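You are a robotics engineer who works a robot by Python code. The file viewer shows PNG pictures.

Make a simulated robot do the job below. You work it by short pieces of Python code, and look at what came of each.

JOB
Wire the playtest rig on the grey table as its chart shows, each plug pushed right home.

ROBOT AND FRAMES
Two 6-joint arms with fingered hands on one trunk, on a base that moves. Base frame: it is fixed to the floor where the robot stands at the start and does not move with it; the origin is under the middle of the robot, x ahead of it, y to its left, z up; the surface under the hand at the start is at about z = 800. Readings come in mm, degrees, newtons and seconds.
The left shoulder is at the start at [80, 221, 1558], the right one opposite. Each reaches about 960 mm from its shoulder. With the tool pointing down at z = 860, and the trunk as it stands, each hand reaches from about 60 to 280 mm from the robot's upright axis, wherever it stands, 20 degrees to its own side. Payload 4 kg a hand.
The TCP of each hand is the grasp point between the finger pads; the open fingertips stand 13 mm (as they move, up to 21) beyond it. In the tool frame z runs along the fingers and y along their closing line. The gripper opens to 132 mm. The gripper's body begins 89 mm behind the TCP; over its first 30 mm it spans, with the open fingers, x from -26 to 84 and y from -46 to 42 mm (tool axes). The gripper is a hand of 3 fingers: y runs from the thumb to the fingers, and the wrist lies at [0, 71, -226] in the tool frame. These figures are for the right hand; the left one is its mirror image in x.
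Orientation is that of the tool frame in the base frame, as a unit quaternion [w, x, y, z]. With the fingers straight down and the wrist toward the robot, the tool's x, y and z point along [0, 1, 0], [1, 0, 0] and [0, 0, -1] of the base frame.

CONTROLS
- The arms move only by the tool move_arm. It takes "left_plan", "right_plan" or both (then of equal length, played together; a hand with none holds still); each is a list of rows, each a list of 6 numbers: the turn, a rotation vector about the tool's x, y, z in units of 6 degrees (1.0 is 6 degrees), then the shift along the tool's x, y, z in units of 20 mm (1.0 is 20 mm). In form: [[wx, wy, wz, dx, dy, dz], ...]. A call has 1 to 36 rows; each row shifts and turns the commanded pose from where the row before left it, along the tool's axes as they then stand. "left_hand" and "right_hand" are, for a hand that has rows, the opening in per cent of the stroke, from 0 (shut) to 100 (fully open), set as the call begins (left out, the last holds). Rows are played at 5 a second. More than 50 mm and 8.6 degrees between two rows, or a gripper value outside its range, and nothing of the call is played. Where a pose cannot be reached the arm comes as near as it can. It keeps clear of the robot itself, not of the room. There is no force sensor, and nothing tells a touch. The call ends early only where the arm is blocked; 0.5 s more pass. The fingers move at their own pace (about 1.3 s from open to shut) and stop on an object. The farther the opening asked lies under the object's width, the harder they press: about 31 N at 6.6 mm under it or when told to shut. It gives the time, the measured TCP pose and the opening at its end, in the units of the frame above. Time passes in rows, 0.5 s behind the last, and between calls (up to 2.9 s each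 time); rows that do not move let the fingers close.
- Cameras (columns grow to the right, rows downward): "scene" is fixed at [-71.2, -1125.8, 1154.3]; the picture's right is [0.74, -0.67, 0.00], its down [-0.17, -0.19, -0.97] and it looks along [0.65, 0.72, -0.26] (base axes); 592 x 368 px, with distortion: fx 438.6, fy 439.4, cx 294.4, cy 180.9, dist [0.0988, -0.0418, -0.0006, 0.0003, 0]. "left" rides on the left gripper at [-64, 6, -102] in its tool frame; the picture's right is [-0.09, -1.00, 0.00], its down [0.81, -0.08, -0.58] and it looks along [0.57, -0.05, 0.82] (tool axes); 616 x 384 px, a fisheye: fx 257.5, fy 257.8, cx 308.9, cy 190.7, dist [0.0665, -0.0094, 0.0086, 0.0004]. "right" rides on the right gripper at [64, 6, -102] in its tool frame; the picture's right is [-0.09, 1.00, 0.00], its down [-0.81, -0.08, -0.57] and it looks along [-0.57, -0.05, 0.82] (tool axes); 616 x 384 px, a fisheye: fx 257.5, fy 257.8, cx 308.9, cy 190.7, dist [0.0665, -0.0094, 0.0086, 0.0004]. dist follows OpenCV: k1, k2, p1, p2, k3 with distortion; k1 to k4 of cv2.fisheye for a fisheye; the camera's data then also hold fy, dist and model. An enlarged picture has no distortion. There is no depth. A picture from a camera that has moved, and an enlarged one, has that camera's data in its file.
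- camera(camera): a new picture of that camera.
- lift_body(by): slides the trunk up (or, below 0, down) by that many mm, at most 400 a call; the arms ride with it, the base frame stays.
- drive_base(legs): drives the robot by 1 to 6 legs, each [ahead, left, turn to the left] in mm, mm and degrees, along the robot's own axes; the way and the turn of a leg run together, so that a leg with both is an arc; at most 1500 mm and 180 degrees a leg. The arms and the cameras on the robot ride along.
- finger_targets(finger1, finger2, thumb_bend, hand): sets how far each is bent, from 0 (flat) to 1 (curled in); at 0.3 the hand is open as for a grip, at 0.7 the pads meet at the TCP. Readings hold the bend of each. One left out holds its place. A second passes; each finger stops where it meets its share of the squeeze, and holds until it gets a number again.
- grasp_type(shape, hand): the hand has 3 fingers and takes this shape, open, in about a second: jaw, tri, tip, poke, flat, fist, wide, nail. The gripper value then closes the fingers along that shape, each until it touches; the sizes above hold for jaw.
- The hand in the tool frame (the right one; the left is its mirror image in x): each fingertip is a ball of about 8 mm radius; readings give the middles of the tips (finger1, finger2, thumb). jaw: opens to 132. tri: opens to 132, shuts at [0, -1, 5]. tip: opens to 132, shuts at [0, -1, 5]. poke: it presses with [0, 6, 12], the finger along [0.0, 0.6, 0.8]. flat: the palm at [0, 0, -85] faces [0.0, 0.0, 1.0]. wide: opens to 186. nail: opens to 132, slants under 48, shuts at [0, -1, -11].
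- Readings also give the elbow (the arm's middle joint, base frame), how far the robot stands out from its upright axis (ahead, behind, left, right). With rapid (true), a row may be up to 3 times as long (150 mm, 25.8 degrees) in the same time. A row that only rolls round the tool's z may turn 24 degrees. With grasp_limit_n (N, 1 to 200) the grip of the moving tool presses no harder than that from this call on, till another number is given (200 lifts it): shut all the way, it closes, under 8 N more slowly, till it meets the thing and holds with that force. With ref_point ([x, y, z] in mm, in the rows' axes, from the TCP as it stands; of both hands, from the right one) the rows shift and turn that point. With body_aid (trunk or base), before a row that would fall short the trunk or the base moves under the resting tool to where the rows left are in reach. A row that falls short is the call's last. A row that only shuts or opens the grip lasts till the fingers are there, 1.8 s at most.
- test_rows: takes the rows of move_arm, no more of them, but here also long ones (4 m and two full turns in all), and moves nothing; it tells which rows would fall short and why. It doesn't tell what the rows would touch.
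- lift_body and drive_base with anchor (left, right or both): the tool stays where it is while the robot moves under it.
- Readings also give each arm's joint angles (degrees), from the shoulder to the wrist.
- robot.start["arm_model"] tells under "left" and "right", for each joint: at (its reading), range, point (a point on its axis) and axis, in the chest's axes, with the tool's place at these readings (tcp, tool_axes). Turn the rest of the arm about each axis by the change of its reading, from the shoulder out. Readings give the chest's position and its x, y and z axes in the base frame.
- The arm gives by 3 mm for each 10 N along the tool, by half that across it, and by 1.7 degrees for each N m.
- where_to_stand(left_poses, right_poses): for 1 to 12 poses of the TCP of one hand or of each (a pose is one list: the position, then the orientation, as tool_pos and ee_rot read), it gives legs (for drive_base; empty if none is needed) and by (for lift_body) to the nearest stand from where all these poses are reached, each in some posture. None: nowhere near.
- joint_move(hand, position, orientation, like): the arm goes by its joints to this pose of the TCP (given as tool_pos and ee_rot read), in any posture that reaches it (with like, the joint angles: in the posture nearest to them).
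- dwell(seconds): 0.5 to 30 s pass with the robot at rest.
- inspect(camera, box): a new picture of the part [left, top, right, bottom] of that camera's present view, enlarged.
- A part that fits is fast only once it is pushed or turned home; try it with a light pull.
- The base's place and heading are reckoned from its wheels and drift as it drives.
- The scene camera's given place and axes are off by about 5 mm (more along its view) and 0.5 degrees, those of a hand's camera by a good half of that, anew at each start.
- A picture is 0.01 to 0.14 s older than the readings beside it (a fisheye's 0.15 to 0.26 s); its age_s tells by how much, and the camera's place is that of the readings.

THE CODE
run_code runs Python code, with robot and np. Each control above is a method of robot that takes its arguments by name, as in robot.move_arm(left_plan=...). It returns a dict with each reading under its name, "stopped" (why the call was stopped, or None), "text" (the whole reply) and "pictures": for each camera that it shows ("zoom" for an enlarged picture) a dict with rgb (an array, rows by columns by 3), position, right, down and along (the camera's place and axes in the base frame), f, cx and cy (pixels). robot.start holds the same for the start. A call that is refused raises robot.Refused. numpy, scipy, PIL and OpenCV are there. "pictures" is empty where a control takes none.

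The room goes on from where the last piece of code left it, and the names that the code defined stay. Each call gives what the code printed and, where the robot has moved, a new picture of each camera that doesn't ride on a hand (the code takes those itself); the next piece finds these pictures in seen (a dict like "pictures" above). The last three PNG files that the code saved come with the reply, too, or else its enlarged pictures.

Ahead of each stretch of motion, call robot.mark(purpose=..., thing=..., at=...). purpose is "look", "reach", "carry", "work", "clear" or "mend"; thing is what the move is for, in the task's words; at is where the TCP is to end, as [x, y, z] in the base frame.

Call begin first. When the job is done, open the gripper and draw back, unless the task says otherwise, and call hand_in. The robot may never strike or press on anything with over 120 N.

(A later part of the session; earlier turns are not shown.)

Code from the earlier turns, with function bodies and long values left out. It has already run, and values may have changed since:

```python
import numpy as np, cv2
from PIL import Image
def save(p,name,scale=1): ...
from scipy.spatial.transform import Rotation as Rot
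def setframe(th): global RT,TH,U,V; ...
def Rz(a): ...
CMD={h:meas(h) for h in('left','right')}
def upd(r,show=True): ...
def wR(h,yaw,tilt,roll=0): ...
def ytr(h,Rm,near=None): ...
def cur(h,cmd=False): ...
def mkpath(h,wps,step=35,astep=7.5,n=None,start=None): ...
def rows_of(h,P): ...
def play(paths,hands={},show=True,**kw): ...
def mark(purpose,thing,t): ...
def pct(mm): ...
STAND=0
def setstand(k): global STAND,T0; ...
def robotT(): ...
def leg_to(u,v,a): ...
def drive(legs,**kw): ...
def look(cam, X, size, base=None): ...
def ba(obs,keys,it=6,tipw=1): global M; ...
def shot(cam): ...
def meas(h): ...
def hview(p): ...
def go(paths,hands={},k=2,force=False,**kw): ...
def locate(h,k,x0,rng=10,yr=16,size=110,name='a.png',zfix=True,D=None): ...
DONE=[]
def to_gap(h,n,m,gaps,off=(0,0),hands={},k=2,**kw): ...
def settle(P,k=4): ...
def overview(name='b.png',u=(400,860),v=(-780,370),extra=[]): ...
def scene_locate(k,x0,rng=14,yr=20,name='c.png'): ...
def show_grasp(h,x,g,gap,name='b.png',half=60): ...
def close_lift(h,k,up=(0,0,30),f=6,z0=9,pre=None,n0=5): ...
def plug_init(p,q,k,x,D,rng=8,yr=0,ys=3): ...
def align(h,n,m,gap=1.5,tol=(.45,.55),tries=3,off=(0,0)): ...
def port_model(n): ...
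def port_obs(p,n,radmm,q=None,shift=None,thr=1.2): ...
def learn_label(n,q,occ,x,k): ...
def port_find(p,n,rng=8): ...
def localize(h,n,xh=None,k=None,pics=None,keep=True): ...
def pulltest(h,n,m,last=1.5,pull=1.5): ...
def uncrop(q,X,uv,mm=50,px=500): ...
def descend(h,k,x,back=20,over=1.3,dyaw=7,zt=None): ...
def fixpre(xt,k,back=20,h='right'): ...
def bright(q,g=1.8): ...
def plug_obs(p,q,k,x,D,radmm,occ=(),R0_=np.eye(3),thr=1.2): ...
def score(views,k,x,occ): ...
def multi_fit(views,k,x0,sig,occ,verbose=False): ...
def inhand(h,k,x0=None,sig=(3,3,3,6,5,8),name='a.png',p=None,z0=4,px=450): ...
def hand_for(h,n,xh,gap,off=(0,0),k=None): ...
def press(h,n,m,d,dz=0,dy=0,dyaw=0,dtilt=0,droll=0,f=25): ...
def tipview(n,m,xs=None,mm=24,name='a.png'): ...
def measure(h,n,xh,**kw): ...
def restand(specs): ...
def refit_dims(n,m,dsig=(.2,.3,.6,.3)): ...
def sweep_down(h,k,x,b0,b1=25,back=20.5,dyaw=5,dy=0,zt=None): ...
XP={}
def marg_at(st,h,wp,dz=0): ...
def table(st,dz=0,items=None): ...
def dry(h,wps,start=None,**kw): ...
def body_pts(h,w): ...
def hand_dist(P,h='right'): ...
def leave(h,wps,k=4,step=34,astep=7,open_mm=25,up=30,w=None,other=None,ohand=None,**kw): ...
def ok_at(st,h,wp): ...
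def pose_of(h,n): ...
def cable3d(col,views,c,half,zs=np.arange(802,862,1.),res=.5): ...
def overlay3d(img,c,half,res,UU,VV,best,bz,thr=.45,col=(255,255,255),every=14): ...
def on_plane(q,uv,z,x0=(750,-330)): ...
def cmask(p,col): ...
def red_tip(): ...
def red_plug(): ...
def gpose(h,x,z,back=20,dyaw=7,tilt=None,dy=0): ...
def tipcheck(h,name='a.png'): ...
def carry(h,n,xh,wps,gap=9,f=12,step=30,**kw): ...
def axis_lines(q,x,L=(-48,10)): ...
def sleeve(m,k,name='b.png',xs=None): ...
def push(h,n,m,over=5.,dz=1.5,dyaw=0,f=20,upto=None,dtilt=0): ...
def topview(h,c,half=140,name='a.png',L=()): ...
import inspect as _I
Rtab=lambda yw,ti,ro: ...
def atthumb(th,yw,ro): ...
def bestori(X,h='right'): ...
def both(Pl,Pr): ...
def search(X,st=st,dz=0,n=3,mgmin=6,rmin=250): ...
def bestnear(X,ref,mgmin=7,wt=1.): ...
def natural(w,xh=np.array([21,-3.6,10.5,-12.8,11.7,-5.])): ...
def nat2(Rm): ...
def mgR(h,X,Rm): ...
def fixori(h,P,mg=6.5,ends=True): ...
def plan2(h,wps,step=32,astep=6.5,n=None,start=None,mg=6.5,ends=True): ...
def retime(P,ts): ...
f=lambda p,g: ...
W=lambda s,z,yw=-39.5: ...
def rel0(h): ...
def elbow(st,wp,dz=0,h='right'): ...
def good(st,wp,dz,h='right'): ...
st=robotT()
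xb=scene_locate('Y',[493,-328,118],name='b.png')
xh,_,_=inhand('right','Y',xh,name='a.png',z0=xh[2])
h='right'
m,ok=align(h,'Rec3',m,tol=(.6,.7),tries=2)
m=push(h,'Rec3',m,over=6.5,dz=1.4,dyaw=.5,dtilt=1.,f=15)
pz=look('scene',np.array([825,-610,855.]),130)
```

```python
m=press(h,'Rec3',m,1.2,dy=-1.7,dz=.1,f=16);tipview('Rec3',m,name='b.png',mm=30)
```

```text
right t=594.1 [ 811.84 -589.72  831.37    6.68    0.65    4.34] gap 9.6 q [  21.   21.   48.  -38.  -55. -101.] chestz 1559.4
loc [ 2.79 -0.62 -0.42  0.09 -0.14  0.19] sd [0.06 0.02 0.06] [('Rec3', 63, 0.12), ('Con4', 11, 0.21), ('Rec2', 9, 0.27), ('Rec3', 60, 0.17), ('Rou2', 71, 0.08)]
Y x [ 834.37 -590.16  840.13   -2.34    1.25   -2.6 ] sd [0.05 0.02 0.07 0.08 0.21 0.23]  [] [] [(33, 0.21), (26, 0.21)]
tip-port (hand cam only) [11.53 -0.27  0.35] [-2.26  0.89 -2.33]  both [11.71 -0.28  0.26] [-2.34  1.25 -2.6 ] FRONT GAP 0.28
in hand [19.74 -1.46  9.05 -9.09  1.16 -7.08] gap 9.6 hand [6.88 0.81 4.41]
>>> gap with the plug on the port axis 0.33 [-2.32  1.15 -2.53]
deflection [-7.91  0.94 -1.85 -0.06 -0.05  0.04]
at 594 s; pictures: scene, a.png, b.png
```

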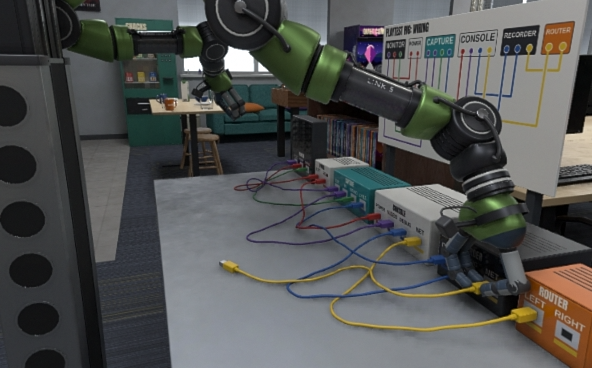

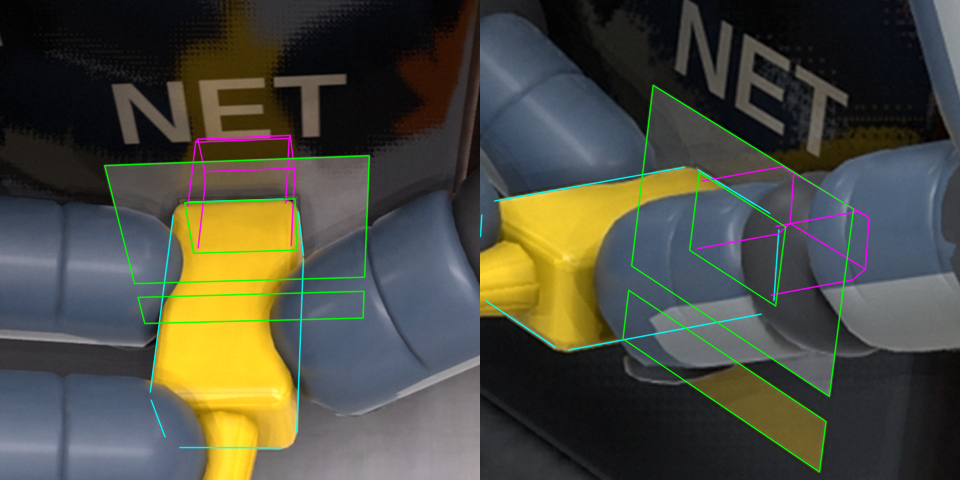

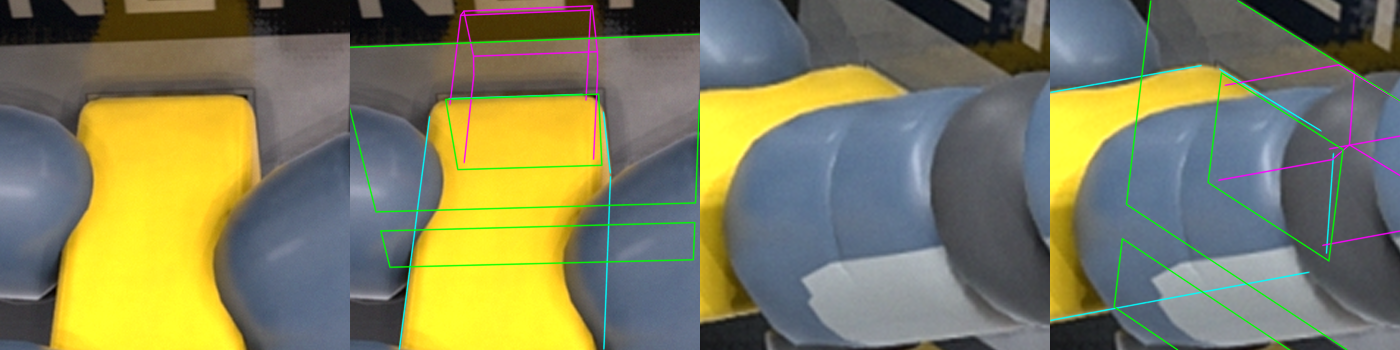

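```python
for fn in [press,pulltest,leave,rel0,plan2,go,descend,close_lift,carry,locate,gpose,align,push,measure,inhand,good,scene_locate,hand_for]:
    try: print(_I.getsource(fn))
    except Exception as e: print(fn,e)
print(m)
print(cur('right'),cur('right',True),st)
```

```text
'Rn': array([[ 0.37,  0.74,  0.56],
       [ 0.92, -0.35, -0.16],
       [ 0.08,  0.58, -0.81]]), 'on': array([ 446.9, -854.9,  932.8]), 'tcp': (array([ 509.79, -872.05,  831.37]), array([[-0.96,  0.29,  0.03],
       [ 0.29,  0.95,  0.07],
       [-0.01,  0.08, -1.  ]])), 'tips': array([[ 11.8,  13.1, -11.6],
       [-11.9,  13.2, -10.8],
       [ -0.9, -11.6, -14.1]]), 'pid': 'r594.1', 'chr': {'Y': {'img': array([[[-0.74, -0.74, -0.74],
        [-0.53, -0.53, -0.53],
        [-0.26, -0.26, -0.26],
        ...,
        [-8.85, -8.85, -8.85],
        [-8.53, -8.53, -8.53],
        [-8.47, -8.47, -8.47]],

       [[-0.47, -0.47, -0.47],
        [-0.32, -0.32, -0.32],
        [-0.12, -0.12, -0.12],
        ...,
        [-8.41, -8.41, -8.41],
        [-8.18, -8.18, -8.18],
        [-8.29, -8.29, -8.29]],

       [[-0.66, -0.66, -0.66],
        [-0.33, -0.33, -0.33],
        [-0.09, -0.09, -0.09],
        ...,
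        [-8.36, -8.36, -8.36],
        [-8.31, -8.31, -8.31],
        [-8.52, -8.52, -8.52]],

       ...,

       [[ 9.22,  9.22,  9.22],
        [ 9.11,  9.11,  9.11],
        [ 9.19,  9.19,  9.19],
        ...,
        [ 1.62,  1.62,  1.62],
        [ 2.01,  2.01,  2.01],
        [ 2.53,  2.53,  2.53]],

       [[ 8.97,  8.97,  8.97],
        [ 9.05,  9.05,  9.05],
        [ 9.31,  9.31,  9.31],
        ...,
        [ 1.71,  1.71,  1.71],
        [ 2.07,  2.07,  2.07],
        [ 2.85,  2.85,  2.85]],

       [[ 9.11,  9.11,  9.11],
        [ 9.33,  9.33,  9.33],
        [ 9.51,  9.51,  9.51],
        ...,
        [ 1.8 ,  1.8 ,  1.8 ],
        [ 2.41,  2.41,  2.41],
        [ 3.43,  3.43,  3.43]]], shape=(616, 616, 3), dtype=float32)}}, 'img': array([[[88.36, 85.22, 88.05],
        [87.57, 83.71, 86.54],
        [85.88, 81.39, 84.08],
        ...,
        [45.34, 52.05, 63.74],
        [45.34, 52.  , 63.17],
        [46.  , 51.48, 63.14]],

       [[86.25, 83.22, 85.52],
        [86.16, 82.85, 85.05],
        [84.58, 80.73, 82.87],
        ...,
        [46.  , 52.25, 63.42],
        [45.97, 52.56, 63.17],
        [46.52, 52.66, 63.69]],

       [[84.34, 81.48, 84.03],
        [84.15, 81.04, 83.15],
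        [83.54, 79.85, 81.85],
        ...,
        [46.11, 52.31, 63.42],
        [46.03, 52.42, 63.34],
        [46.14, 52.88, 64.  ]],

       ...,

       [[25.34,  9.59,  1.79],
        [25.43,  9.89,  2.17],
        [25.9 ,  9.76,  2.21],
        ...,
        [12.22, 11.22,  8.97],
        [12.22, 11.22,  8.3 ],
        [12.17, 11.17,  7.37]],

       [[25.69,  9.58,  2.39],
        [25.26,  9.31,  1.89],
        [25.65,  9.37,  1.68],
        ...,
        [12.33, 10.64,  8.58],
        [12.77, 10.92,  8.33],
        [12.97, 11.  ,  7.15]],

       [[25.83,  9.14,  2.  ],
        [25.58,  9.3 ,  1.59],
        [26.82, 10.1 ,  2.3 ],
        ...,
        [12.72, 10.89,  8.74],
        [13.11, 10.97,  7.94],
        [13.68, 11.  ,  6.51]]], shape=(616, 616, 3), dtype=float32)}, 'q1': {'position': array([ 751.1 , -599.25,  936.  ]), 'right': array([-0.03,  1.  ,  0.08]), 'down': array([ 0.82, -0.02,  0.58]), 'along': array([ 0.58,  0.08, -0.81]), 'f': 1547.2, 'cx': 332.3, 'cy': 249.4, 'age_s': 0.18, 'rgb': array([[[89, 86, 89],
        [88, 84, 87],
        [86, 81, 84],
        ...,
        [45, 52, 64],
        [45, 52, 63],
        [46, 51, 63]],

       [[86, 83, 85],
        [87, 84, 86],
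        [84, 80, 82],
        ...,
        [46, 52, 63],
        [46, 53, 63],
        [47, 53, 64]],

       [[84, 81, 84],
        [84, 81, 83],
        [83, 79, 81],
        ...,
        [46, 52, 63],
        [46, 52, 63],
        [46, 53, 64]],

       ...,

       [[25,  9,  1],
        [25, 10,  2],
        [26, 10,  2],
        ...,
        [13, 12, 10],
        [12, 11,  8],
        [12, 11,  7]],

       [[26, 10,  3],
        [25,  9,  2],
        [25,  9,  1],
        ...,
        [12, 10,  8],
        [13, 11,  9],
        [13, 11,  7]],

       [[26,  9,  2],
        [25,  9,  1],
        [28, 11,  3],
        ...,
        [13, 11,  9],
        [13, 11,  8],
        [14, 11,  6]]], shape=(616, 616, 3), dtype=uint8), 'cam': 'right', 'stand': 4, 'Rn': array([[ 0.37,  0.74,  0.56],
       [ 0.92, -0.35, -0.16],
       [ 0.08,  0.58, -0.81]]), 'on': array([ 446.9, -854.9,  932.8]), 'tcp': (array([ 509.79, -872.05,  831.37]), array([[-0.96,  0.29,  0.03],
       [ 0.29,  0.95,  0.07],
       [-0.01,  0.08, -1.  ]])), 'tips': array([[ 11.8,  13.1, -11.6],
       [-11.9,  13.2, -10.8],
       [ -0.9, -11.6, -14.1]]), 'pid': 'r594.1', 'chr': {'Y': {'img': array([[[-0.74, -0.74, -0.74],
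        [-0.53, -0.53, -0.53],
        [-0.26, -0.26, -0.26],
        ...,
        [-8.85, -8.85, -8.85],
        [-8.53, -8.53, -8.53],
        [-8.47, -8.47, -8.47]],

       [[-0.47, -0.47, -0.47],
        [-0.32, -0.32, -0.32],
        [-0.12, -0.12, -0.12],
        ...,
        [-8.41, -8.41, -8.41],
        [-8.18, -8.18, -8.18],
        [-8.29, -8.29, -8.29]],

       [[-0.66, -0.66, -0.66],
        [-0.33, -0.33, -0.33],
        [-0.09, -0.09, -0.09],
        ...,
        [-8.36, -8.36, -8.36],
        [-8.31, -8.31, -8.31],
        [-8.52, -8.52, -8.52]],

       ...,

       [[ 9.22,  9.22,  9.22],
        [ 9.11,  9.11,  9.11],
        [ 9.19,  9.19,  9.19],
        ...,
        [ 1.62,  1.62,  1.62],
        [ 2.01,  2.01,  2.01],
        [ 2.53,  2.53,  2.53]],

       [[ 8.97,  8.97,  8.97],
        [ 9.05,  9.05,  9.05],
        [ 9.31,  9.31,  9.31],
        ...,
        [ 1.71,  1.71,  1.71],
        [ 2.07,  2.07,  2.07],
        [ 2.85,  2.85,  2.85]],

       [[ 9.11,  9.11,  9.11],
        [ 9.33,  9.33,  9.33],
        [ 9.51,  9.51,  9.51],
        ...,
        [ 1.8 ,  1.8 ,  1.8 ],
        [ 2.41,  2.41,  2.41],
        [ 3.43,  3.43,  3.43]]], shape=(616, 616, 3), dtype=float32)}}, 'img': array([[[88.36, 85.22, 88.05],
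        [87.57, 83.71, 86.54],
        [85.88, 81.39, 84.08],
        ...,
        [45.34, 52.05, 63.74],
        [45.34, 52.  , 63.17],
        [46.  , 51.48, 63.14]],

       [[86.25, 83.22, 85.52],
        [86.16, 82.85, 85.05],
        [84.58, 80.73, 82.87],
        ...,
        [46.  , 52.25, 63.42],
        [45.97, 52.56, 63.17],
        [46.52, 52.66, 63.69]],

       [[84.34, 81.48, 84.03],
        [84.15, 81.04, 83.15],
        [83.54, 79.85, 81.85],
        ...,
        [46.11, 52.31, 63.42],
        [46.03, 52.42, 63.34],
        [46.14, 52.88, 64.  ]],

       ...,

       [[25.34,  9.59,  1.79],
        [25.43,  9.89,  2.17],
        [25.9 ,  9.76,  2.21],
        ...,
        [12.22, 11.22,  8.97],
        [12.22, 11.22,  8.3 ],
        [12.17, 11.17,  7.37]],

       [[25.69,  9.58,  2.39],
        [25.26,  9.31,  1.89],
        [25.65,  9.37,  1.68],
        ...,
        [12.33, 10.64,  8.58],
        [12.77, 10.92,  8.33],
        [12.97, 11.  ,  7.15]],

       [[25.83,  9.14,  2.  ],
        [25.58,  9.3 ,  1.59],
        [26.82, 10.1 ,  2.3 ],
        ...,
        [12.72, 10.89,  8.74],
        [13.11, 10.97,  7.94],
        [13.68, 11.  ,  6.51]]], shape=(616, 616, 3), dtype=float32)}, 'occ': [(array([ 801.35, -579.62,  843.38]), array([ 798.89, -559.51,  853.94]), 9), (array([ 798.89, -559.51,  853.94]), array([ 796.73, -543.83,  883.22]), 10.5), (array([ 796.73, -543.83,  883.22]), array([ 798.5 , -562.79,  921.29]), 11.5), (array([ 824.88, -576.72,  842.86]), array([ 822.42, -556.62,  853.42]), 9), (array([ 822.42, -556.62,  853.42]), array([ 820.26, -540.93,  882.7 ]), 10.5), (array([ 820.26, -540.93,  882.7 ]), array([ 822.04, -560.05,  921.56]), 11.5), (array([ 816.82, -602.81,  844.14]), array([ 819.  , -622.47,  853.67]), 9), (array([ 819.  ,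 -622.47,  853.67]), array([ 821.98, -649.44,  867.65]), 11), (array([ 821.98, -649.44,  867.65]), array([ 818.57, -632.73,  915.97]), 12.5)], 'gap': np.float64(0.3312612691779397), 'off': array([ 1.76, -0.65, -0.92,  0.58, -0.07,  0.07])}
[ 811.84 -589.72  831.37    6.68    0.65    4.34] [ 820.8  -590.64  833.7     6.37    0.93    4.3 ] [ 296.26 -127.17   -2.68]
at 594 s; pictures: none, as the robot has not moved
```

```python
h='right'
m=press(h,'Rec3',m,.5,dy=-1.3,dz=.3,f=16)
print(m['gap'])
m=pulltest(h,'Rec3',m,last=0,pull=2)
print(m['gap'])
```

```text
right t=595.2 [ 812.14 -590.94  831.07    6.59    0.56    4.29] gap 9.5 q [  21.   21.   48.  -38.  -55. -101.] chestz 1559.4
loc [ 2.55 -0.17 -0.11  0.03 -0.19  0.31] sd [0.07 0.02 0.07] [('Rec3', 63, 0.15), ('Con4', 13, 0.18), ('Rec2', 6, 0.2), ('Rec3', 60, 0.12), ('Rou2', 60, 0.06)]
Y x [ 834.47 -590.34  840.13   -1.29    1.08   -2.87] sd [0.05 0.02 0.06 0.08 0.2  0.23]  [] [] [(30, 0.14), (27, 0.2)]
tip-port (hand cam only) [11.74 -0.23  0.21] [-1.25  0.78 -2.75]  both [11.82 -0.24  0.22] [-1.29  1.08 -2.87] FRONT GAP 0.18
in hand [19.82 -0.89  9.02 -8.11  0.94 -7.23] gap 9.5 hand [6.92 0.76 4.3 ]
>>> gap with the plug on the port axis 0.23 [-1.28  0.77 -2.72]
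deflection [-8.34  1.46 -2.14 -0.02 -0.1  -0.08]
0.22889689305617497
right t=596.7 [ 811.55 -590.8   831.23    6.65    1.06    4.05] gap 9.3 q [  21.   20.   50.  -37.  -55. -102.] chestz 1559.2
loc [ 2.6  -0.34 -0.16  0.08 -0.16  0.2 ] sd [0.06 0.02 0.06] [('Rec3', 65, 0.12), ('Con4', 10, 0.2), ('Rec2', 10, 0.23), ('Rec3', 56, 0.12), ('Rou2', 64, 0.07)]
Y x [ 834.44 -590.36  840.22   -1.1     0.69   -3.1 ] sd [0.04 0.02 0.06 0.07 0.18 0.21]  [] [] [(35, 0.08), (28, 0.25)]
tip-port (hand cam only) [11.77 -0.22  0.25] [-1.08  0.63 -3.11]  both [11.79 -0.22  0.24] [-1.1   0.69 -3.1 ] FRONT GAP 0.20
in hand [20.4  -0.98  8.82 -7.89  0.04 -7.34] gap 9.3 hand [6.87 1.23 4.11]
>>> gap with the plug on the port axis 0.14 [-1.12  0.7  -3.21]
deflection [ 1.46 -0.01  0.12 -0.08  0.37 -0.27]
0.14290228699672575
at 597 s; pictures: scene, a.png
```

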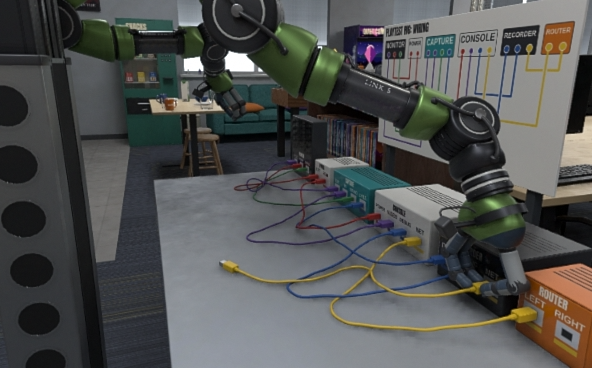

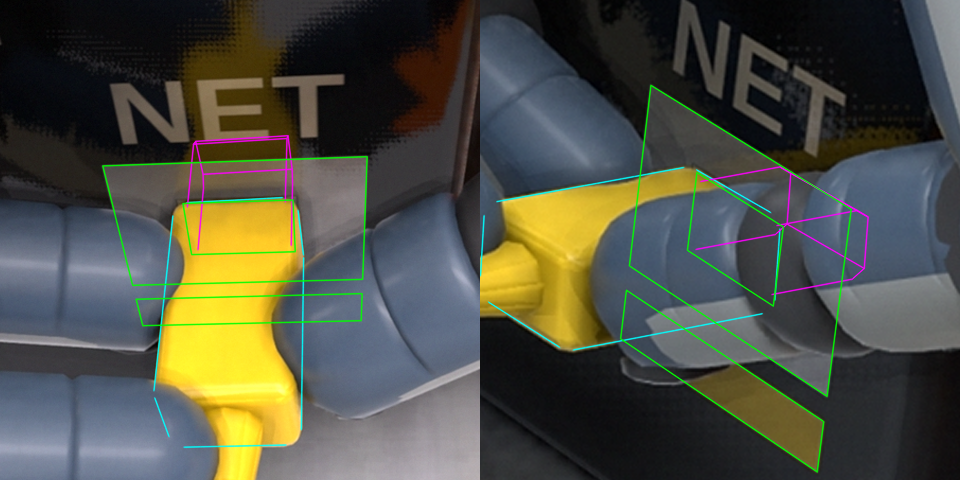

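```python
DONE.append('Rec3')
x=scene_locate('Y',[493,-330,125]);print(x)
XP['Y2b']=x
xg=x.copy();xg[3]-=360
g=gpose(h,xg,826,19,3.5);print(g)
g0=g.copy();g0[2]=803
xh=m['xh'];xh0=np.array([19.8,-.9,8.8,-5,0,-4.])
pe=hand_for(h,'Rou2',xh0,-12-8);print(pe)
for dz in (0,-20,-40,-60,-80,-100):
    print(dz,[np.round(good(st,w,dz),1) for w in (g,g0,pe)])
```

```text
Y x [ 491.29 -330.94  806.3   118.26    0.15    2.35] sd [0.12 0.64 0.29 0.45 0.3  0.55]  [] [] [(63, 0.26)]
[ 491.29 -330.94  806.3   118.26    0.15    2.35]
[ 500.29 -347.67  826.   -238.24    0.      3.2 ]
[ 823.29 -711.04  830.63    4.38    1.55    3.88]
0 [array([ -1.7, 108.3]), array([ -1. , 105.3]), array([-50,   0])]
-20 [array([ -2.2, 110.6]), array([ -1.6, 107.9]), array([-50,   0])]
-40 [array([ -2.7, 112.8]), array([ -2.2, 110.3]), array([  11.9, -107.1])]
-60 [array([ -3.1, 114.9]), array([ -2.6, 112.5]), array([  21.4, -111.8])]
-80 [array([ -3.5, 116.8]), array([ -3.1, 114.6]), array([  28.3, -115.1])]
-100 [array([ -3.8, 118.6]), array([ -3.4, 116.5]), array([  34. , -117.7])]
at 597 s; pictures: c.png
```

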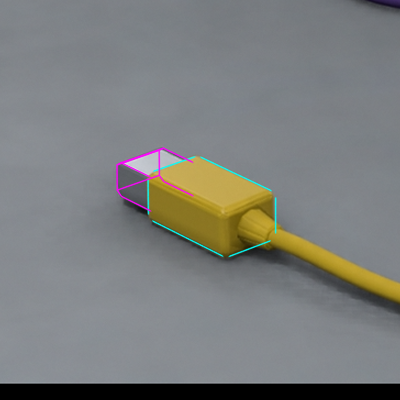

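```python
ps=overview('b.png',u=(400,860),v=(-800,-150))
res=[]
for u in range(230,331,10):
  for v in range(-450,-79,10):
    for a in range(-40,31,5):
      for dz in (0,-40,-80):
        s=(u,v,a)
        a1=good(s,g0,dz)[0]
        if a1<2: continue
        a2=good(s,g+[0,0,20,0,0,0],dz)[0];a3=good(s,pe,dz)[0]
        sc=min(a1,a2,a3)
        if sc>2: res.append((round(sc,1),u,v,a,dz,round(a1,1),round(a3,1),round(np.hypot(u-st[0],v-st[1])+4*abs(a-st[2]))))
res.sort(key=lambda r:r[-1])
for r in res[:30]: print(r)
res.sort(key=lambda r:-r[0])
for r in res[:10]: print(r)
print(marg_at(st,h,g0,0),elbow(st,g0,0))
g1=g0+[0,0,0,360,0,0];print(marg_at(st,h,g1,0))
```

```text
(np.float64(2.8), 300, -130, -5, -40, np.float64(3.4), np.float64(10.8), 14)
(np.float64(2.4), 300, -130, -5, -80, np.float64(2.8), np.float64(27.7), 14)
(np.float64(2.6), 290, -130, -5, -40, np.float64(4.6), np.float64(2.6), 16)
(np.float64(3.8), 290, -130, -5, -80, np.float64(4.2), np.float64(24.0), 16)
(np.float64(6.4), 300, -140, -5, -40, np.float64(6.4), np.float64(14.5), 23)
(np.float64(6.4), 300, -140, -5, -80, np.float64(6.4), np.float64(29.8), 23)
(np.float64(7.5), 290, -140, -5, -40, np.float64(7.5), np.float64(8.3), 24)
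(np.float64(7.5), 290, -140, -5, -80, np.float64(7.5), np.float64(26.4), 24)
(np.float64(5.0), 280, -130, -5, -80, np.float64(5.3), np.float64(19.8), 26)
(np.float64(5.4), 310, -140, -5, -40, np.float64(5.4), np.float64(19.3), 28)
(np.float64(5.4), 310, -140, -5, -80, np.float64(5.4), np.float64(33.0), 28)
(np.float64(8.6), 280, -140, -5, -80, np.float64(8.6), np.float64(22.5), 30)
(np.float64(4.7), 300, -150, -5, -40, np.float64(4.7), np.float64(17.6), 32)
(np.float64(4.7), 300, -150, -5, -80, np.float64(4.7), np.float64(31.9), 32)
(np.float64(5.9), 290, -150, -5, -40, np.float64(5.9), np.float64(12.3), 33)
(np.float64(5.9), 290, -150, -5, -80, np.float64(5.9), np.float64(28.5), 33)
(np.float64(5.3), 290, -150, 0, -40, np.float64(5.7), np.float64(20.2), 34)
(np.float64(5.0), 290, -150, 0, -80, np.float64(5.3), np.float64(33.7), 34)
(np.float64(4.4), 300, -150, 0, -40, np.float64(4.7), np.float64(24.1), 34)
(np.float64(4.1), 300, -150, 0, -80, np.float64(4.4), np.float64(36.6), 34)
(np.float64(8.1), 300, -130, -10, -80, np.float64(8.1), np.float64(20.9), 34)
(np.float64(6.0), 270, -130, -5, -80, np.float64(6.2), np.float64(14.7), 36)
(np.float64(2.2), 270, -120, -5, -80, np.float64(2.7), np.float64(10.9), 36)
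(np.float64(9.2), 290, -130, -10, -80, np.float64(9.2), np.float64(16.1), 36)
(np.float64(3.6), 310, -150, -5, -40, np.float64(3.6), np.float64(21.9), 36)
(np.float64(3.6), 310, -150, -5, -80, np.float64(3.6), np.float64(34.9), 36)
(np.float64(4.4), 320, -140, -5, -40, np.float64(4.4), np.float64(23.3), 36)
(np.float64(4.4), 320, -140, -5, -80, np.float64(4.4), np.float64(35.9), 36)
(np.float64(5.0), 280, -150, -5, -40, np.float64(7.0), np.float64(5.0), 37)
(np.float64(7.0), 280, -150, -5, -80, np.float64(7.0), np.float64(24.9), 37)
(np.float64(10.7), 240, -160, 0, -80, np.float64(10.7), np.float64(16.8), 76)
(np.float64(10.7), 230, -160, 0, -80, np.float64(11.2), np.float64(10.7), 85)
(np.float64(10.7), 230, -170, 0, -80, np.float64(10.7), np.float64(14.2), 90)
(np.float64(10.4), 260, -140, -5, -80, np.float64(10.4), np.float64(12.4), 48)
(np.float64(10.0), 280, -130, -10, -80, np.float64(10.3), np.float64(10.0), 46)
(np.float64(9.8), 270, -140, -5, -80, np.float64(9.8), np.float64(17.9), 38)
(np.float64(9.5), 260, -150, -5, -80, np.float64(9.5), np.float64(15.7), 52)
(np.float64(9.4), 250, -150, -5, -80, np.float64(10.8), np.float64(9.4), 61)
(np.float64(9.4), 230, -180, 0, -80, np.float64(9.4), np.float64(17.1), 95)
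(np.float64(9.4), 230, -180, 5, -80, np.float64(9.4), np.float64(24.0), 115)
(array([ 14.26, -35.95,  97.4 ,  41.05, -43.25, 105.26]), np.float64(30.04835510874014), np.float64(294.8796711764613), np.float64(530.8268362967932)) (array([-107.96, -173.81, -326.  ]), array([ 166.27, -243.53, -521.81]))
(array([ 14.26, -35.95,  97.4 ,  41.05, -43.25, 105.26]), np.float64(30.04835510874014), np.float64(294.8796711764613), np.float64(530.8268362967932))
at 597 s; pictures: b.png
```

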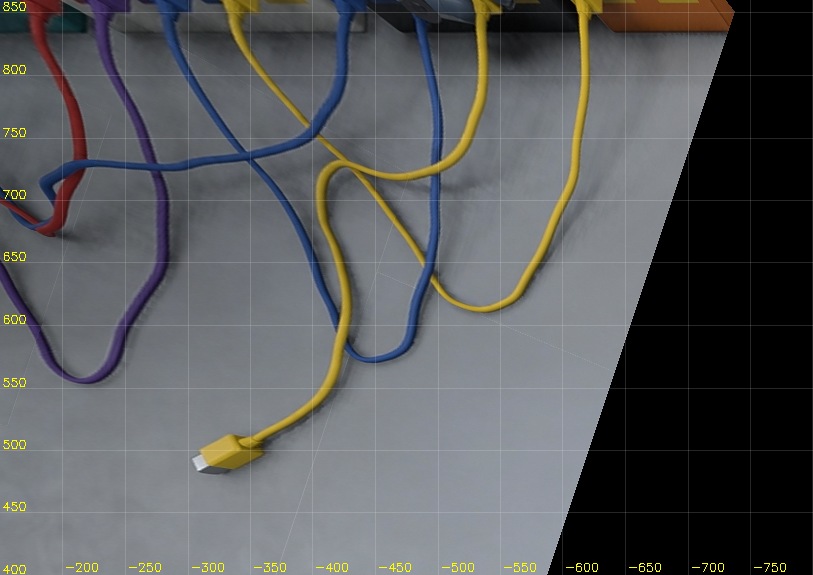

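```python
CW=[[500,-348,816,-238,0,3.2],[480,-400,828,-185,0,3],[475,-480,832,-130,0,3],[500,-575,834,-85,0,3],[560,-660,836,-48,0,3],[650,-708,836,-15,0,3],[750,-713,836,2,1,3.5],list(pe-[30,0,0,0,0,0])]
Pc=mkpath(h,CW[1:],30,6.5,start=np.array(CW[0],float))
print(len(Pc))
for s1,dz in [((280,-142,-5),-80),((280,-142,-5),-60),((270,-142,-5),-80),((260,-150,-3),-80),((250,-160,0),-80)]:
    print(s1,dz,[int(good(s1,w,dz)[0]) for w in Pc],round(good(s1,pe,dz)[0]))
print([np.round(marg_at((270,-142,-5),h,w,-80)[0]) for w in Pc[::5]])
```

```text
42
(280, -142, -5) -80 [8, 7, 3, 0, -3, -6, -7, -8, -9, -9, -8, -8, -7, -8, -10, -13, -14, -15, -16, -15, -14, -13, -11, -9, -6, -3, 0, 3, 7, 11, 14, 16, 18, 17, 20, 23, 27, 31, 36, 41, 36, 33] 23
(280, -142, -5) -60 [8, 7, 3, 0, -3, -5, -7, -8, -8, -8, -8, -7, -7, -6, -7, -10, -11, -12, -12, -12, -11, -10, -8, -6, -3, 0, 3, 6, 10, 13, 14, 16, 18, 18, 21, 24, 28, 32, 37, 37, 30, 27] 15
(270, -142, -5) -80 [9, 8, 4, 1, -1, -4, -5, -6, -7, -7, -6, -6, -5, -8, -10, -13, -14, -15, -16, -16, -15, -14, -12, -9, -6, -3, 0, 3, 7, 10, 14, 17, 19, 19, 22, 25, 29, 33, 37, 39, 33, 30] 19
(260, -150, -3) -80 [9, 9, 5, 1, -1, -3, -5, -6, -7, -7, -7, -6, -6, -7, -10, -12, -14, -15, -16, -16, -15, -14, -12, -10, -7, -4, 0, 2, 6, 10, 14, 17, 18, 18, 22, 25, 29, 33, 37, 40, 34, 30] 19
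(250, -160, 0) -80 [9, 8, 4, 1, -2, -4, -6, -7, -8, -8, -8, -8, -7, -7, -9, -12, -14, -15, -16, -16, -15, -14, -12, -10, -7, -4, -1, 2, 6, 9, 13, 16, 18, 18, 21, 24, 28, 32, 37, 41, 35, 32] 22
[array([ -0., -38., 116.,  28., -50., 130.]), array([ 18., -36., 116.,  38., -79.,  89.]), array([  28.,  -29.,  114.,   30., -106.,   57.]), array([  31.,  -23.,  110.,   13., -122.,   22.]), array([  34.,  -17.,  106.,  -12., -124.,  -20.]), array([  36.,  -10.,  100.,  -30., -113.,  -57.]), array([ 37.,  -1.,  91., -37., -94., -85.]), array([  35.,    9.,   79.,  -35.,  -75., -109.]), array([  28.,   27.,   54.,  -32.,  -60., -115.])]
at 597 s; pictures: none, as the robot has not moved
```

```python
s1=(275,-142,-5);dz=-70
for w in Pc[::3]:
    e,wr=elbow(s1,w,dz);q,mg,r,d=marg_at(s1,h,w,dz)
    print(np.round(w[:4]),np.round(q),round(mg),round(r),np.round(e),np.round(wr))
us=np.arange(680,440,-30);vs=np.arange(-330,-780,-40)
for yaw in (-210,-180,-150,-120,-90,-60,-30):
    print('yaw',yaw,'   v',vs)
    for u in us: print(u,' '.join('%4d'%good(s1,[u,v,832,yaw,0,3],dz)[0] for v in vs))
```

```text
[ 500. -348.  816. -238.] [  0. -38. 114.  29. -49. 129.] 28 295 [-127. -220. -318.] [ 196. -221. -439.]
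[ 492. -362.  821. -222.] [ 12. -37. 114.  37. -65. 102.] 29 318 [-118. -180. -321.] [ 200. -247. -434.]
[ 484. -381.  825. -202.] [ 22. -35. 114.  37. -84.  80.] 31 347 [ -94. -152. -330.] [ 212. -275. -430.]
[ 480. -402.  828. -183.] [  27.  -31.  113.   32. -100.   61.] 15 377 [ -67. -147. -341.] [ 229. -300. -427.]
[ 477. -427.  830. -164.] [  30.  -27.  111.   24. -113.   42.] 2 405 [ -43. -152. -351.] [ 247. -321. -425.]
[ 475. -456.  831. -145.] [  32.  -23.  109.   12. -121.   20.] -6 431 [ -21. -160. -359.] [ 265. -340. -424.]
[ 475. -488.  832. -125.] [  34.  -20.  107.   -2. -124.   -4.] -9 454 [  -2. -169. -365.] [ 281. -357. -423.]
[ 484. -528.  833. -106.] [  35.  -16.  104.  -17. -121.  -28.] -6 482 [  20. -182. -371.] [ 299. -378. -422.]
[ 498. -571.  834.  -87.] [  36.  -12.  100.  -28. -114.  -50.] 1 511 [  44. -197. -374.] [ 318. -399. -421.]
[ 523. -617.  835.  -68.] [  38.   -7.   96.  -34. -104.  -69.] 11 544 [  70. -216. -376.] [ 340. -424. -420.]
[ 559. -659.  836.  -48.] [ 38.  -1.  90. -37. -93. -85.] 22 580 [  99. -239. -375.] [ 369. -448. -419.]
[ 604. -693.  836.  -29.] [ 37.   4.  84. -36. -81. -99.] 34 614 [ 128. -261. -370.] [ 400. -466. -419.]
[ 672. -710.  836.  -10.] [  34.   12.   75.  -34.  -70. -112.] 45 653 [ 169. -284. -359.] [ 450. -473. -419.]
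[ 761. -713.  835.    3.] [  29.   23.   59.  -32.  -61. -116.] 45 703 [ 232. -308. -330.] [ 522. -471. -419.]
yaw -210    v [-330 -370 -410 -450 -490 -530 -570 -610 -650 -690 -730 -770]
680   10   10   10   11   12   15   16   14   13   13   14   17
650   11    9    8    8   10   13   13   12   10   10   11   13
620   11    8    6    6    7    9   11    9    8    8    8   10
590   11    7    3    2    3    6    9    7    6    5    5    7
560   11    5    0   -1    0    2    7    5    3    3    3    4
530   10    2   -3   -5   -5   -1    3    2    1    0    1    2
500   10   -1   -9  -11  -10   -5    0    0    0   -1   -1    0
470    8   -7  -16  -18  -15  -10   -3   -2   -3   -3   -3   -2
yaw -180    v [-330 -370 -410 -450 -490 -530 -570 -610 -650 -690 -730 -770]
680   10   10   10    7    4    2    1    0    0    1    4    3
650   10   10    9    6    3    0   -1   -2   -2   -1    0    5
620   10    9    8    5    1   -1   -2   -4   -4   -3   -2    1
590   10    7    6    3    0   -2   -4   -6   -6   -6   -4   -1
560   10    6    3    2   -1   -4   -6   -7   -8   -8   -6   -4
530    9    3    0   -1   -2   -5   -8   -9  -10  -10   -8   -6
500    9    0   -4   -6   -4   -7   -9  -11  -11  -11  -10   -8
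470    7   -3  -10  -11   -9   -8  -11  -12  -13  -13  -11   -9
yaw -150    v [-330 -370 -410 -450 -490 -530 -570 -610 -650 -690 -730 -770]
680    1   -1   -3   -6   -7   -8   -9   -8   -7   -4    0  -50
650    1   -1   -4   -7   -9  -10  -11  -10   -9   -7   -4    2
620    1   -2   -5   -8  -10  -11  -12  -12  -11  -10   -7   -2
590    1   -2   -5   -8  -11  -12  -13  -14  -13  -11   -9   -5
560    2   -2   -6   -9  -12  -13  -14  -15  -14  -13  -11   -7
530    3   -1   -6   -9  -12  -14  -15  -15  -15  -14  -12   -9
500    4   -1   -6  -10  -13  -14  -16  -16  -16  -14  -13  -10
470    5    0   -6  -10  -13  -15  -16  -16  -16  -15  -13  -10
yaw -120    v [-330 -370 -410 -450 -490 -530 -570 -610 -650 -690 -730 -770]
680   -9  -11  -13  -13  -14  -13  -12  -11   -8   -5    0  -50
650  -10  -12  -13  -14  -15  -15  -14  -12  -10   -7   -3    3
620  -10  -12  -14  -15  -16  -15  -15  -13  -12   -9   -5    0
590  -10  -12  -14  -15  -16  -16  -15  -14  -12  -10   -7   -2
560   -9  -12  -14  -15  -16  -16  -15  -14  -13  -10   -8   -4
530   -8  -11  -13  -15  -16  -16  -15  -14  -12  -10   -8   -4
500   -7  -10  -13  -14  -15  -15  -14  -13  -12  -10   -8   -5
470   -5   -9  -11  -13  -14  -14  -13  -12  -11   -9   -7   -4
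yaw -90    v [-330 -370 -410 -450 -490 -530 -570 -610 -650 -690 -730 -770]
680  -15  -15  -15  -14  -13  -11   -9   -6   -3    0    4    9
650  -15  -16  -15  -15  -13  -12   -9   -7   -4   -1    2    8
620  -16  -16  -16  -15  -14  -12  -10   -7   -5   -1    1    6
590  -16  -16  -16  -15  -13  -12   -9   -7   -4   -2    1    5
560  -15  -15  -15  -14  -13  -11   -9   -6   -4   -1    1    4
530  -14  -15  -14  -13  -11  -10   -7   -5   -3    0    1    5
500  -13  -13  -13  -12  -10   -8   -6   -4   -1    0    2    5
470  -11  -12  -11  -10   -8   -6   -4   -2    0    2    4    7
yaw -60    v [-330 -370 -410 -450 -490 -530 -570 -610 -650 -690 -730 -770]
680  -12  -11   -9   -7   -4   -1    1    4    7   11   15   20
650  -13  -12  -10   -7   -5   -2    0    4    7   10   14   19
620  -14  -12  -10   -7   -4   -1    1    4    7   10   14   18
590  -14  -12  -10   -7   -4    0    2    5    8   11   14   18
560  -14  -12   -9   -6   -2    0    3    6    9   12   15   19
530  -13  -11   -8   -4   -1    2    5    8   11   14   17   20
500  -12  -10   -6   -3    0    1    2    5    9   15   18   21
470  -11   -8   -5    0    0   -2   -1    1    6   12   19   23
yaw -30    v [-330 -370 -410 -450 -490 -530 -570 -610 -650 -690 -730 -770]
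680   -3    0    2    5    9   12   15   19   22   26   30   34
650   -4   -1    1    5    9   11   13   14   20   26   30   34
620   -5   -1    1    5    9   10   11   13   15   21   28   34
590   -5   -1    2    6    8    8    9   11   14   19   23   31
560   -5   -1    2    7    7    6    6    8   11   16   19   27
530   -5   -1    3    9    5    3    2    4    8   13   19   23
500   -5    0    5    8    2    0   -1    0    4    9   16   23
470   -5    0    6    6   -1   -5   -6   -3    0    6   13   21
at 597 s; pictures: none, as the robot has not moved
```

```python
def lean(stn,wp,a,h='right'):
    # lean fingers outward (away from the shoulder) by a deg
    u,v,hd=stn;sh=np.array([u,v,0])+Rz(hd)@[80,-221,0];d=np.r_[wp[:2]-sh[:2],0];d/=np.linalg.norm(d)
    ax=RT@np.cross(d,[0,0,1.])
    w=np.array(wp,float);w[3:]=ytr(h,Rot.from_rotvec(ax*np.radians(a)).as_matrix()@wR(h,*wp[3:]),wp[3]);return w
def best(stn,wp,dz):
    r=[(good(stn,lean(stn,wp,a),dz)[0],a) for a in (-8,0,4,8,12,16,20)]
    ok=[x for x in r if x[0]>=2]
    return min(ok,key=lambda x:abs(x[1])) if ok else max(r)
CW=[[500,-348,816,-238,0,3.2],[495,-385,828,-190,0,3],[500,-460,832,-135,0,3],[525,-560,834,-85,0,3],[575,-650,836,-48,0,3],[650,-705,836,-15,0,3],[750,-713,836,2,1,3.5]]
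Pc=mkpath(h,CW[1:],30,6.5,start=np.array(CW[0],float))
for s1,dz in [(tuple(st),0),((275,-142,-5),0),((275,-142,-5),-70),((275,-142,-12),0),((275,-142,-12),-70),((260,-160,-8),-70),((250,-170,-8),-70),((250,-190,-5),-70),((250,-190,-5),0),((290,-140,-15),-80)]:
    print(s1,dz,'grasp',round(good(s1,g0,dz)[0]),'port',[round(good(s1,pe,z)[0]) for z in(-70,-100,-150)],' '.join('%d/%d'%best(s1,w,dz) for w in Pc[:32:2]))
```

```text
(np.float64(296.26208745079686), np.float64(-127.1738059471193), np.float64(-2.683431171624111)) 0 grasp -1 port [25, 34, 40] 3/-8 0/-8 -4/-8 -5/-8 -5/-8 -4/-8 -2/-8 -5/0 -2/0 -3/4 0/4 1/4 5/0 9/0 12/0 16/0
(275, -142, -5) 0 grasp 9 port [17, 28, 40] 8/0 5/0 5/-8 2/-8 1/-8 2/-8 2/-8 0/0 0/4 0/4 1/8 3/8 2/0 8/0 14/0 17/0
(275, -142, -5) -70 grasp 9 port [17, 28, 40] 8/0 5/0 4/-8 1/-8 0/-8 0/-8 -2/0 -4/4 -4/8 -4/12 -2/12 -1/12 0/12 4/8 5/0 13/0
(275, -142, -12) 0 grasp 9 port [-50, 17, 32] 8/0 11/0 9/0 7/0 5/0 5/0 5/0 3/0 2/4 3/8 3/8 4/8 4/4 6/0 13/0 17/0
(275, -142, -12) -70 grasp 9 port [-50, 17, 32] 8/0 11/0 9/0 6/0 5/0 4/0 3/4 0/12 0/16 1/16 1/20 2/20 4/16 2/8 3/0 11/0
(260, -160, -8) -70 grasp 8 port [7, 21, 35] 8/0 10/0 10/0 7/0 5/0 4/0 2/4 1/8 0/12 0/16 1/16 1/16 3/16 5/12 2/0 10/0
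(250, -170, -8) -70 grasp 8 port [1, 19, 33] 7/0 10/0 13/0 9/0 7/0 6/0 3/0 2/8 1/12 1/16 1/20 2/20 3/16 4/12 4/4 9/0
(250, -190, -5) -70 grasp 5 port [17, 28, 37] 5/0 7/0 11/0 11/0 8/0 6/0 5/0 1/8 0/12 0/16 0/16 1/16 2/16 3/12 3/4 8/0
(250, -190, -5) 0 grasp 5 port [17, 28, 37] 5/0 7/0 11/0 11/0 8/0 6/0 6/0 5/0 4/4 3/8 3/8 3/8 2/4 4/0 10/0 15/0
(290, -140, -15) -80 grasp 7 port [-3, 18, 33] 7/0 10/0 11/0 8/0 6/0 5/0 2/8 1/12 1/16 1/20 2/20 3/20 3/16 4/12 2/0 10/0
at 597 s; pictures: none, as the robot has not moved
```

```python
s1=(262,-160,-8)
hov=g.copy();hov[2]=834
d=Rz(st[2]-s1[2])@np.r_[hov[:2]-s1[:2],0];hv=hov.copy();hv[:2]=st[:2]+d[:2];hv[3]+=st[2]-s1[2];print(hv)
s0=cur(h,True);P0=rel0(h)
P=plan2(h,[s0+[-7,0,22,0,0,0],s0+[-22,3,42,-8,0,0],[740,-545,874,-55,0,3],[680,-460,864,-115,0,3],[610,-360,852,-180,0,3],hv],step=34,astep=7.6,start=P0[-1])
print([int(good(st,w,0)[0]) for w in P]);print(np.round(P[::3]))
R=rows_of(h,np.vstack([P0,P[1:]]));print(len(R))
print(robot.test_rows(right_plan=R[:36])['text'])
```

```text
[ 550.91 -291.96  834.   -232.93    0.      3.2 ]
right 34 rows; margins [39, 46, 47, 42, 37, 32, 28, 23, 19, 15, 11, 8, 7, 7, 7, 7, 7, 7, 7, 7, 7, 7, 8, 11, 15, 19, 25, 31, 37, 41, 39, 37, 35, 34, 34]
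[31, 32, 29, 28, 28, 26, 21, 17, 12, 8, 4, 2, 1, 0, 0, 0, 0, 0, 0, 0, 1, 0, 2, 4, 8, 7, 6, 6, 6, 7, 8, 10, 12, 9, 7]
[[ 808. -590.  841.    6.    1.    4.]
 [ 780. -584.  874.   -9.    1.    4.]
 [ 760. -568.  874.  -31.    0.    4.]
 [ 742. -547.  874.  -53.    0.    3.]
 [ 720. -519.  872.  -74.    2.    7.]
 [ 697. -486.  867.  -96.    2.   14.]
 [ 674. -452.  863. -122.   -1.   14.]
 [ 651. -417.  859. -144.   -2.    7.]
 [ 626. -382.  855. -165.   -0.    3.]
 [ 602. -350.  850. -187.    0.    3.]
 [ 577. -320.  843. -210.    0.    3.]
 [ 554. -295.  835. -230.    0.    3.]]
38
every row is in reach
right fingertips at the last pose, as now bent (base frame): [[384.0, -524.0, 848.0], [374.0, -503.0, 848.0], [401.0, -505.0, 849.0]]
at 597 s; pictures: scene
```

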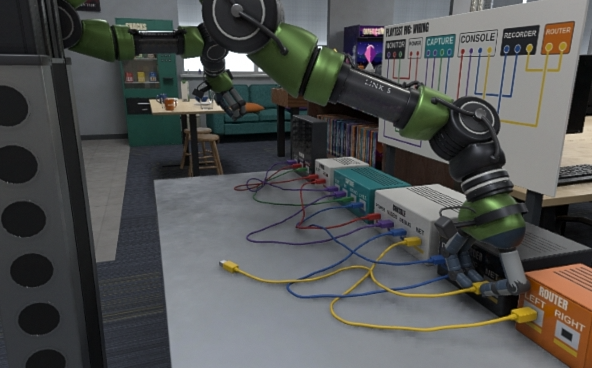

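```python
mark('clear','yellow plug in Recorder NET',P0[-1])
play({h:P0},{h:pct(20.3)},show=False)
mark('reach','yellow plug',hov)
go({h:P},{h:pct(25)},k=0)
leg=leg_to(*s1);print(leg)
drive([leg]);upd(robot.dwell(seconds=.5))
print(cur('right'),cur('left'))
save(shot('right')['rgb'],'a.png') if False else Image.fromarray(np.ascontiguousarray(shot('right')['rgb']).astype(np.uint8)).save('a.png')
Image.fromarray(np.ascontiguousarray(shot('left')['rgb']).astype(np.uint8)).save('b.png')
```

```text
right t=606.7 [ 546.92 -294.13  831.74 -232.54   -0.17    2.95] gap 24.4 q [-11. -33. 101.  28. -38. 134.] chestz 1558.4
[-31.068466659728227, -35.886156057009096, -5.316568828375889]
robot [ 264.8  -160.2    -7.98]
left t=608.3 [ 619.23  148.05 1000.66    9.63   24.92    0.04] gap 26.3 q [ 14. -34. 127. -43. -76. -72.] chestz 1558.6
right t=608.3 [ 495.65 -351.68  830.61 -237.95   -0.2     2.9 ] gap 24.4 q [-12. -33. 101.  27. -38. 134.] chestz 1558.6
[ 497.43 -347.72  832.6  -237.99   -0.12    3.03] [620.99 151.15 999.72   9.58  24.9   -0.02]
at 609 s; pictures: scene, a.png, b.png
```

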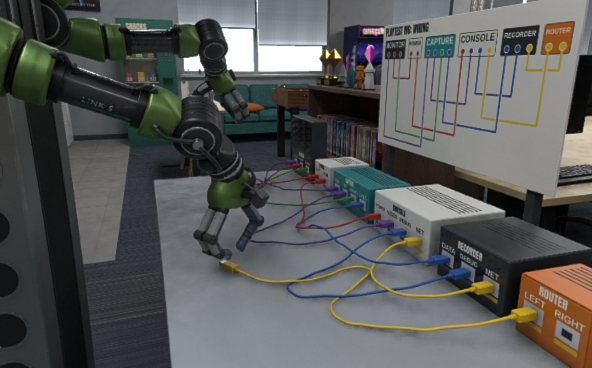

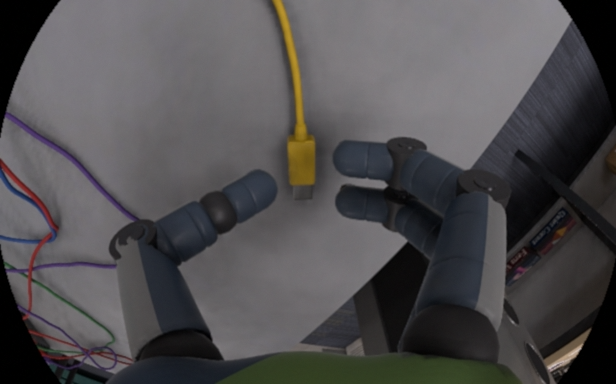

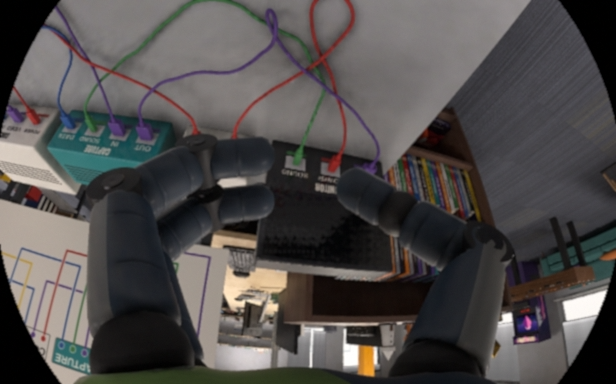

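```python
print(robotT())
try:
    new=restand([('left',['Mon3','Mon2','Cap1','Cap3','Pow2'])]);print([(o.get('n'),len(o['X'])) for o in new])
    if len(new)>=3:
        ba(new,[('stand',STAND)]+[('pn',k) for k in {o['p']['pid'] for o in new}]);setstand(STAND)
except Exception as e: print('restand',e)
st=robotT();print(st)
for hh in ('left','right'): CMD[hh]=meas(hh)
x,im=locate(h,'Y',XP['Y2b'],8,8);print(x,cur(h))
xg=x.copy();xg[3]-=360
gg=gpose(h,xg,803,19,3.5);print(gg);show_grasp(h,xg,gg,24.4)
```

```text
[ 265.17 -159.82   -7.98]
Mon3 left [-1.4  0.8] 87 | Mon2 left [-0.8  1.4] 70 | Cap1 left [-1.8  0. ] 67 | Cap3 left [-2.8 -0.8] 81 | Pow2 left [-1.4 -4.8] 11 | [('Mon3', 87), ('Mon2', 70), ('Cap1', 67), ('Cap3', 81)]
[ 267.33 -160.34   -7.79]
Y x [ 491.87 -328.58  807.9   117.7    -0.8     0.02] sd [0.05 0.07 0.14 0.08 0.57 0.31]  [] [] [(72, 0.11)]
[ 491.87 -328.58  807.9   117.7    -0.8     0.02] [ 500.22 -347.46  832.6  -237.8    -0.12    3.03]
[ 500.7 -345.4  803.  -238.8    0.     3.2]
at 609 s; pictures: a.png, b.png
```

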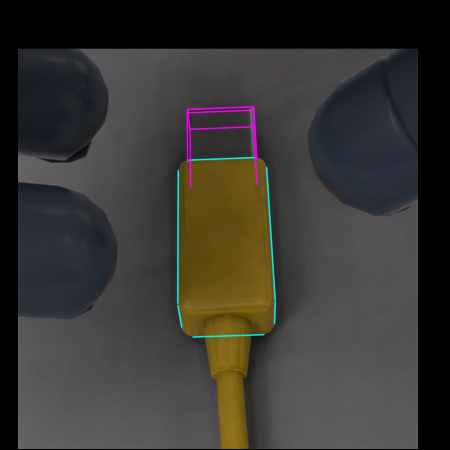

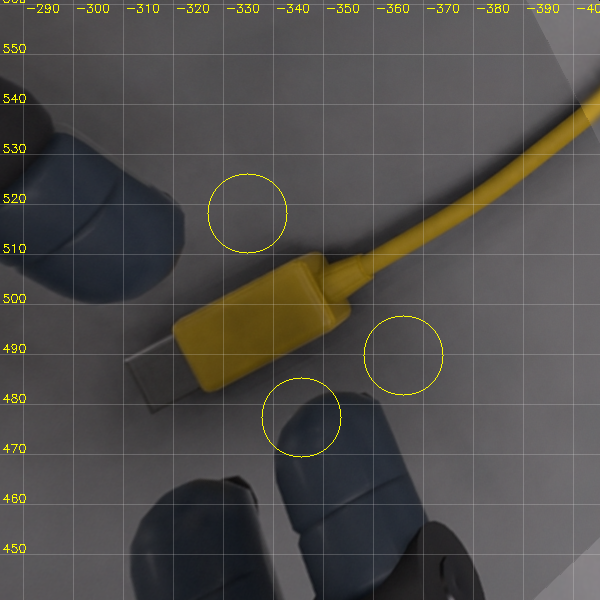

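```python
mark('reach','yellow plug',gg)
xt=descend(h,'Y',xg,19,over=1.0,dyaw=3.5,zt=801.4);print(xt)
```

```text
right 5 rows; margins [33, 34, 34, 35, 36, 36]
right t=610.6 [ 501.29 -346.4   798.44 -238.7    -0.26    2.76] gap 24.8 q [-13. -30.  94.  29. -33. 133.] chestz 1556.9
[63] [19.08 -0.8   8.3  -3.62 -0.63 -2.86]
table in hand 2.450573267147142 [[12.6, 21.0, -10.9], [-12.3, 20.8, -10.9], [-0.3, -21.2, -12.7]]
[19.08 -0.8   8.3  -3.62 -0.63 -2.86]
at 611 s; pictures: scene, c.png
```

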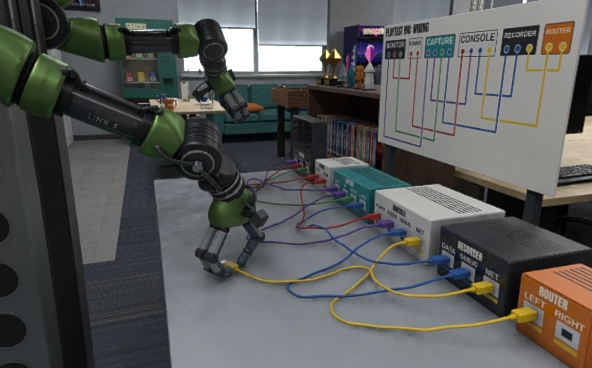

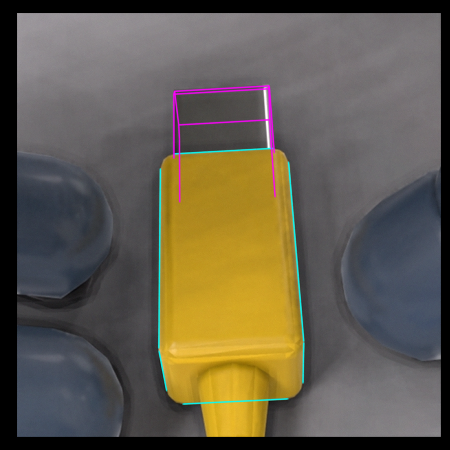

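```python
xh=close_lift(h,'Y',(-1,-4,17),f=6,z0=8.5);print(xh,cur(h))
```

```text
right t=613.8 [ 499.55 -350.12  813.76 -238.71   -0.24    2.98] gap 11.1 q [-11. -32.  97.  29. -36. 133.] chestz 1556.9
[[12.1, 13.0, -11.0], [-12.7, 12.9, -11.1], [0.2, -13.6, -11.6]]
[40] [20.07 -2.07  8.48 -6.87 -0.96 -1.97]
[20.07 -2.07  8.48 -6.87 -0.96 -1.97] [ 499.55 -350.12  813.76 -238.71   -0.24    2.98]
at 614 s; pictures: scene, a.png
```

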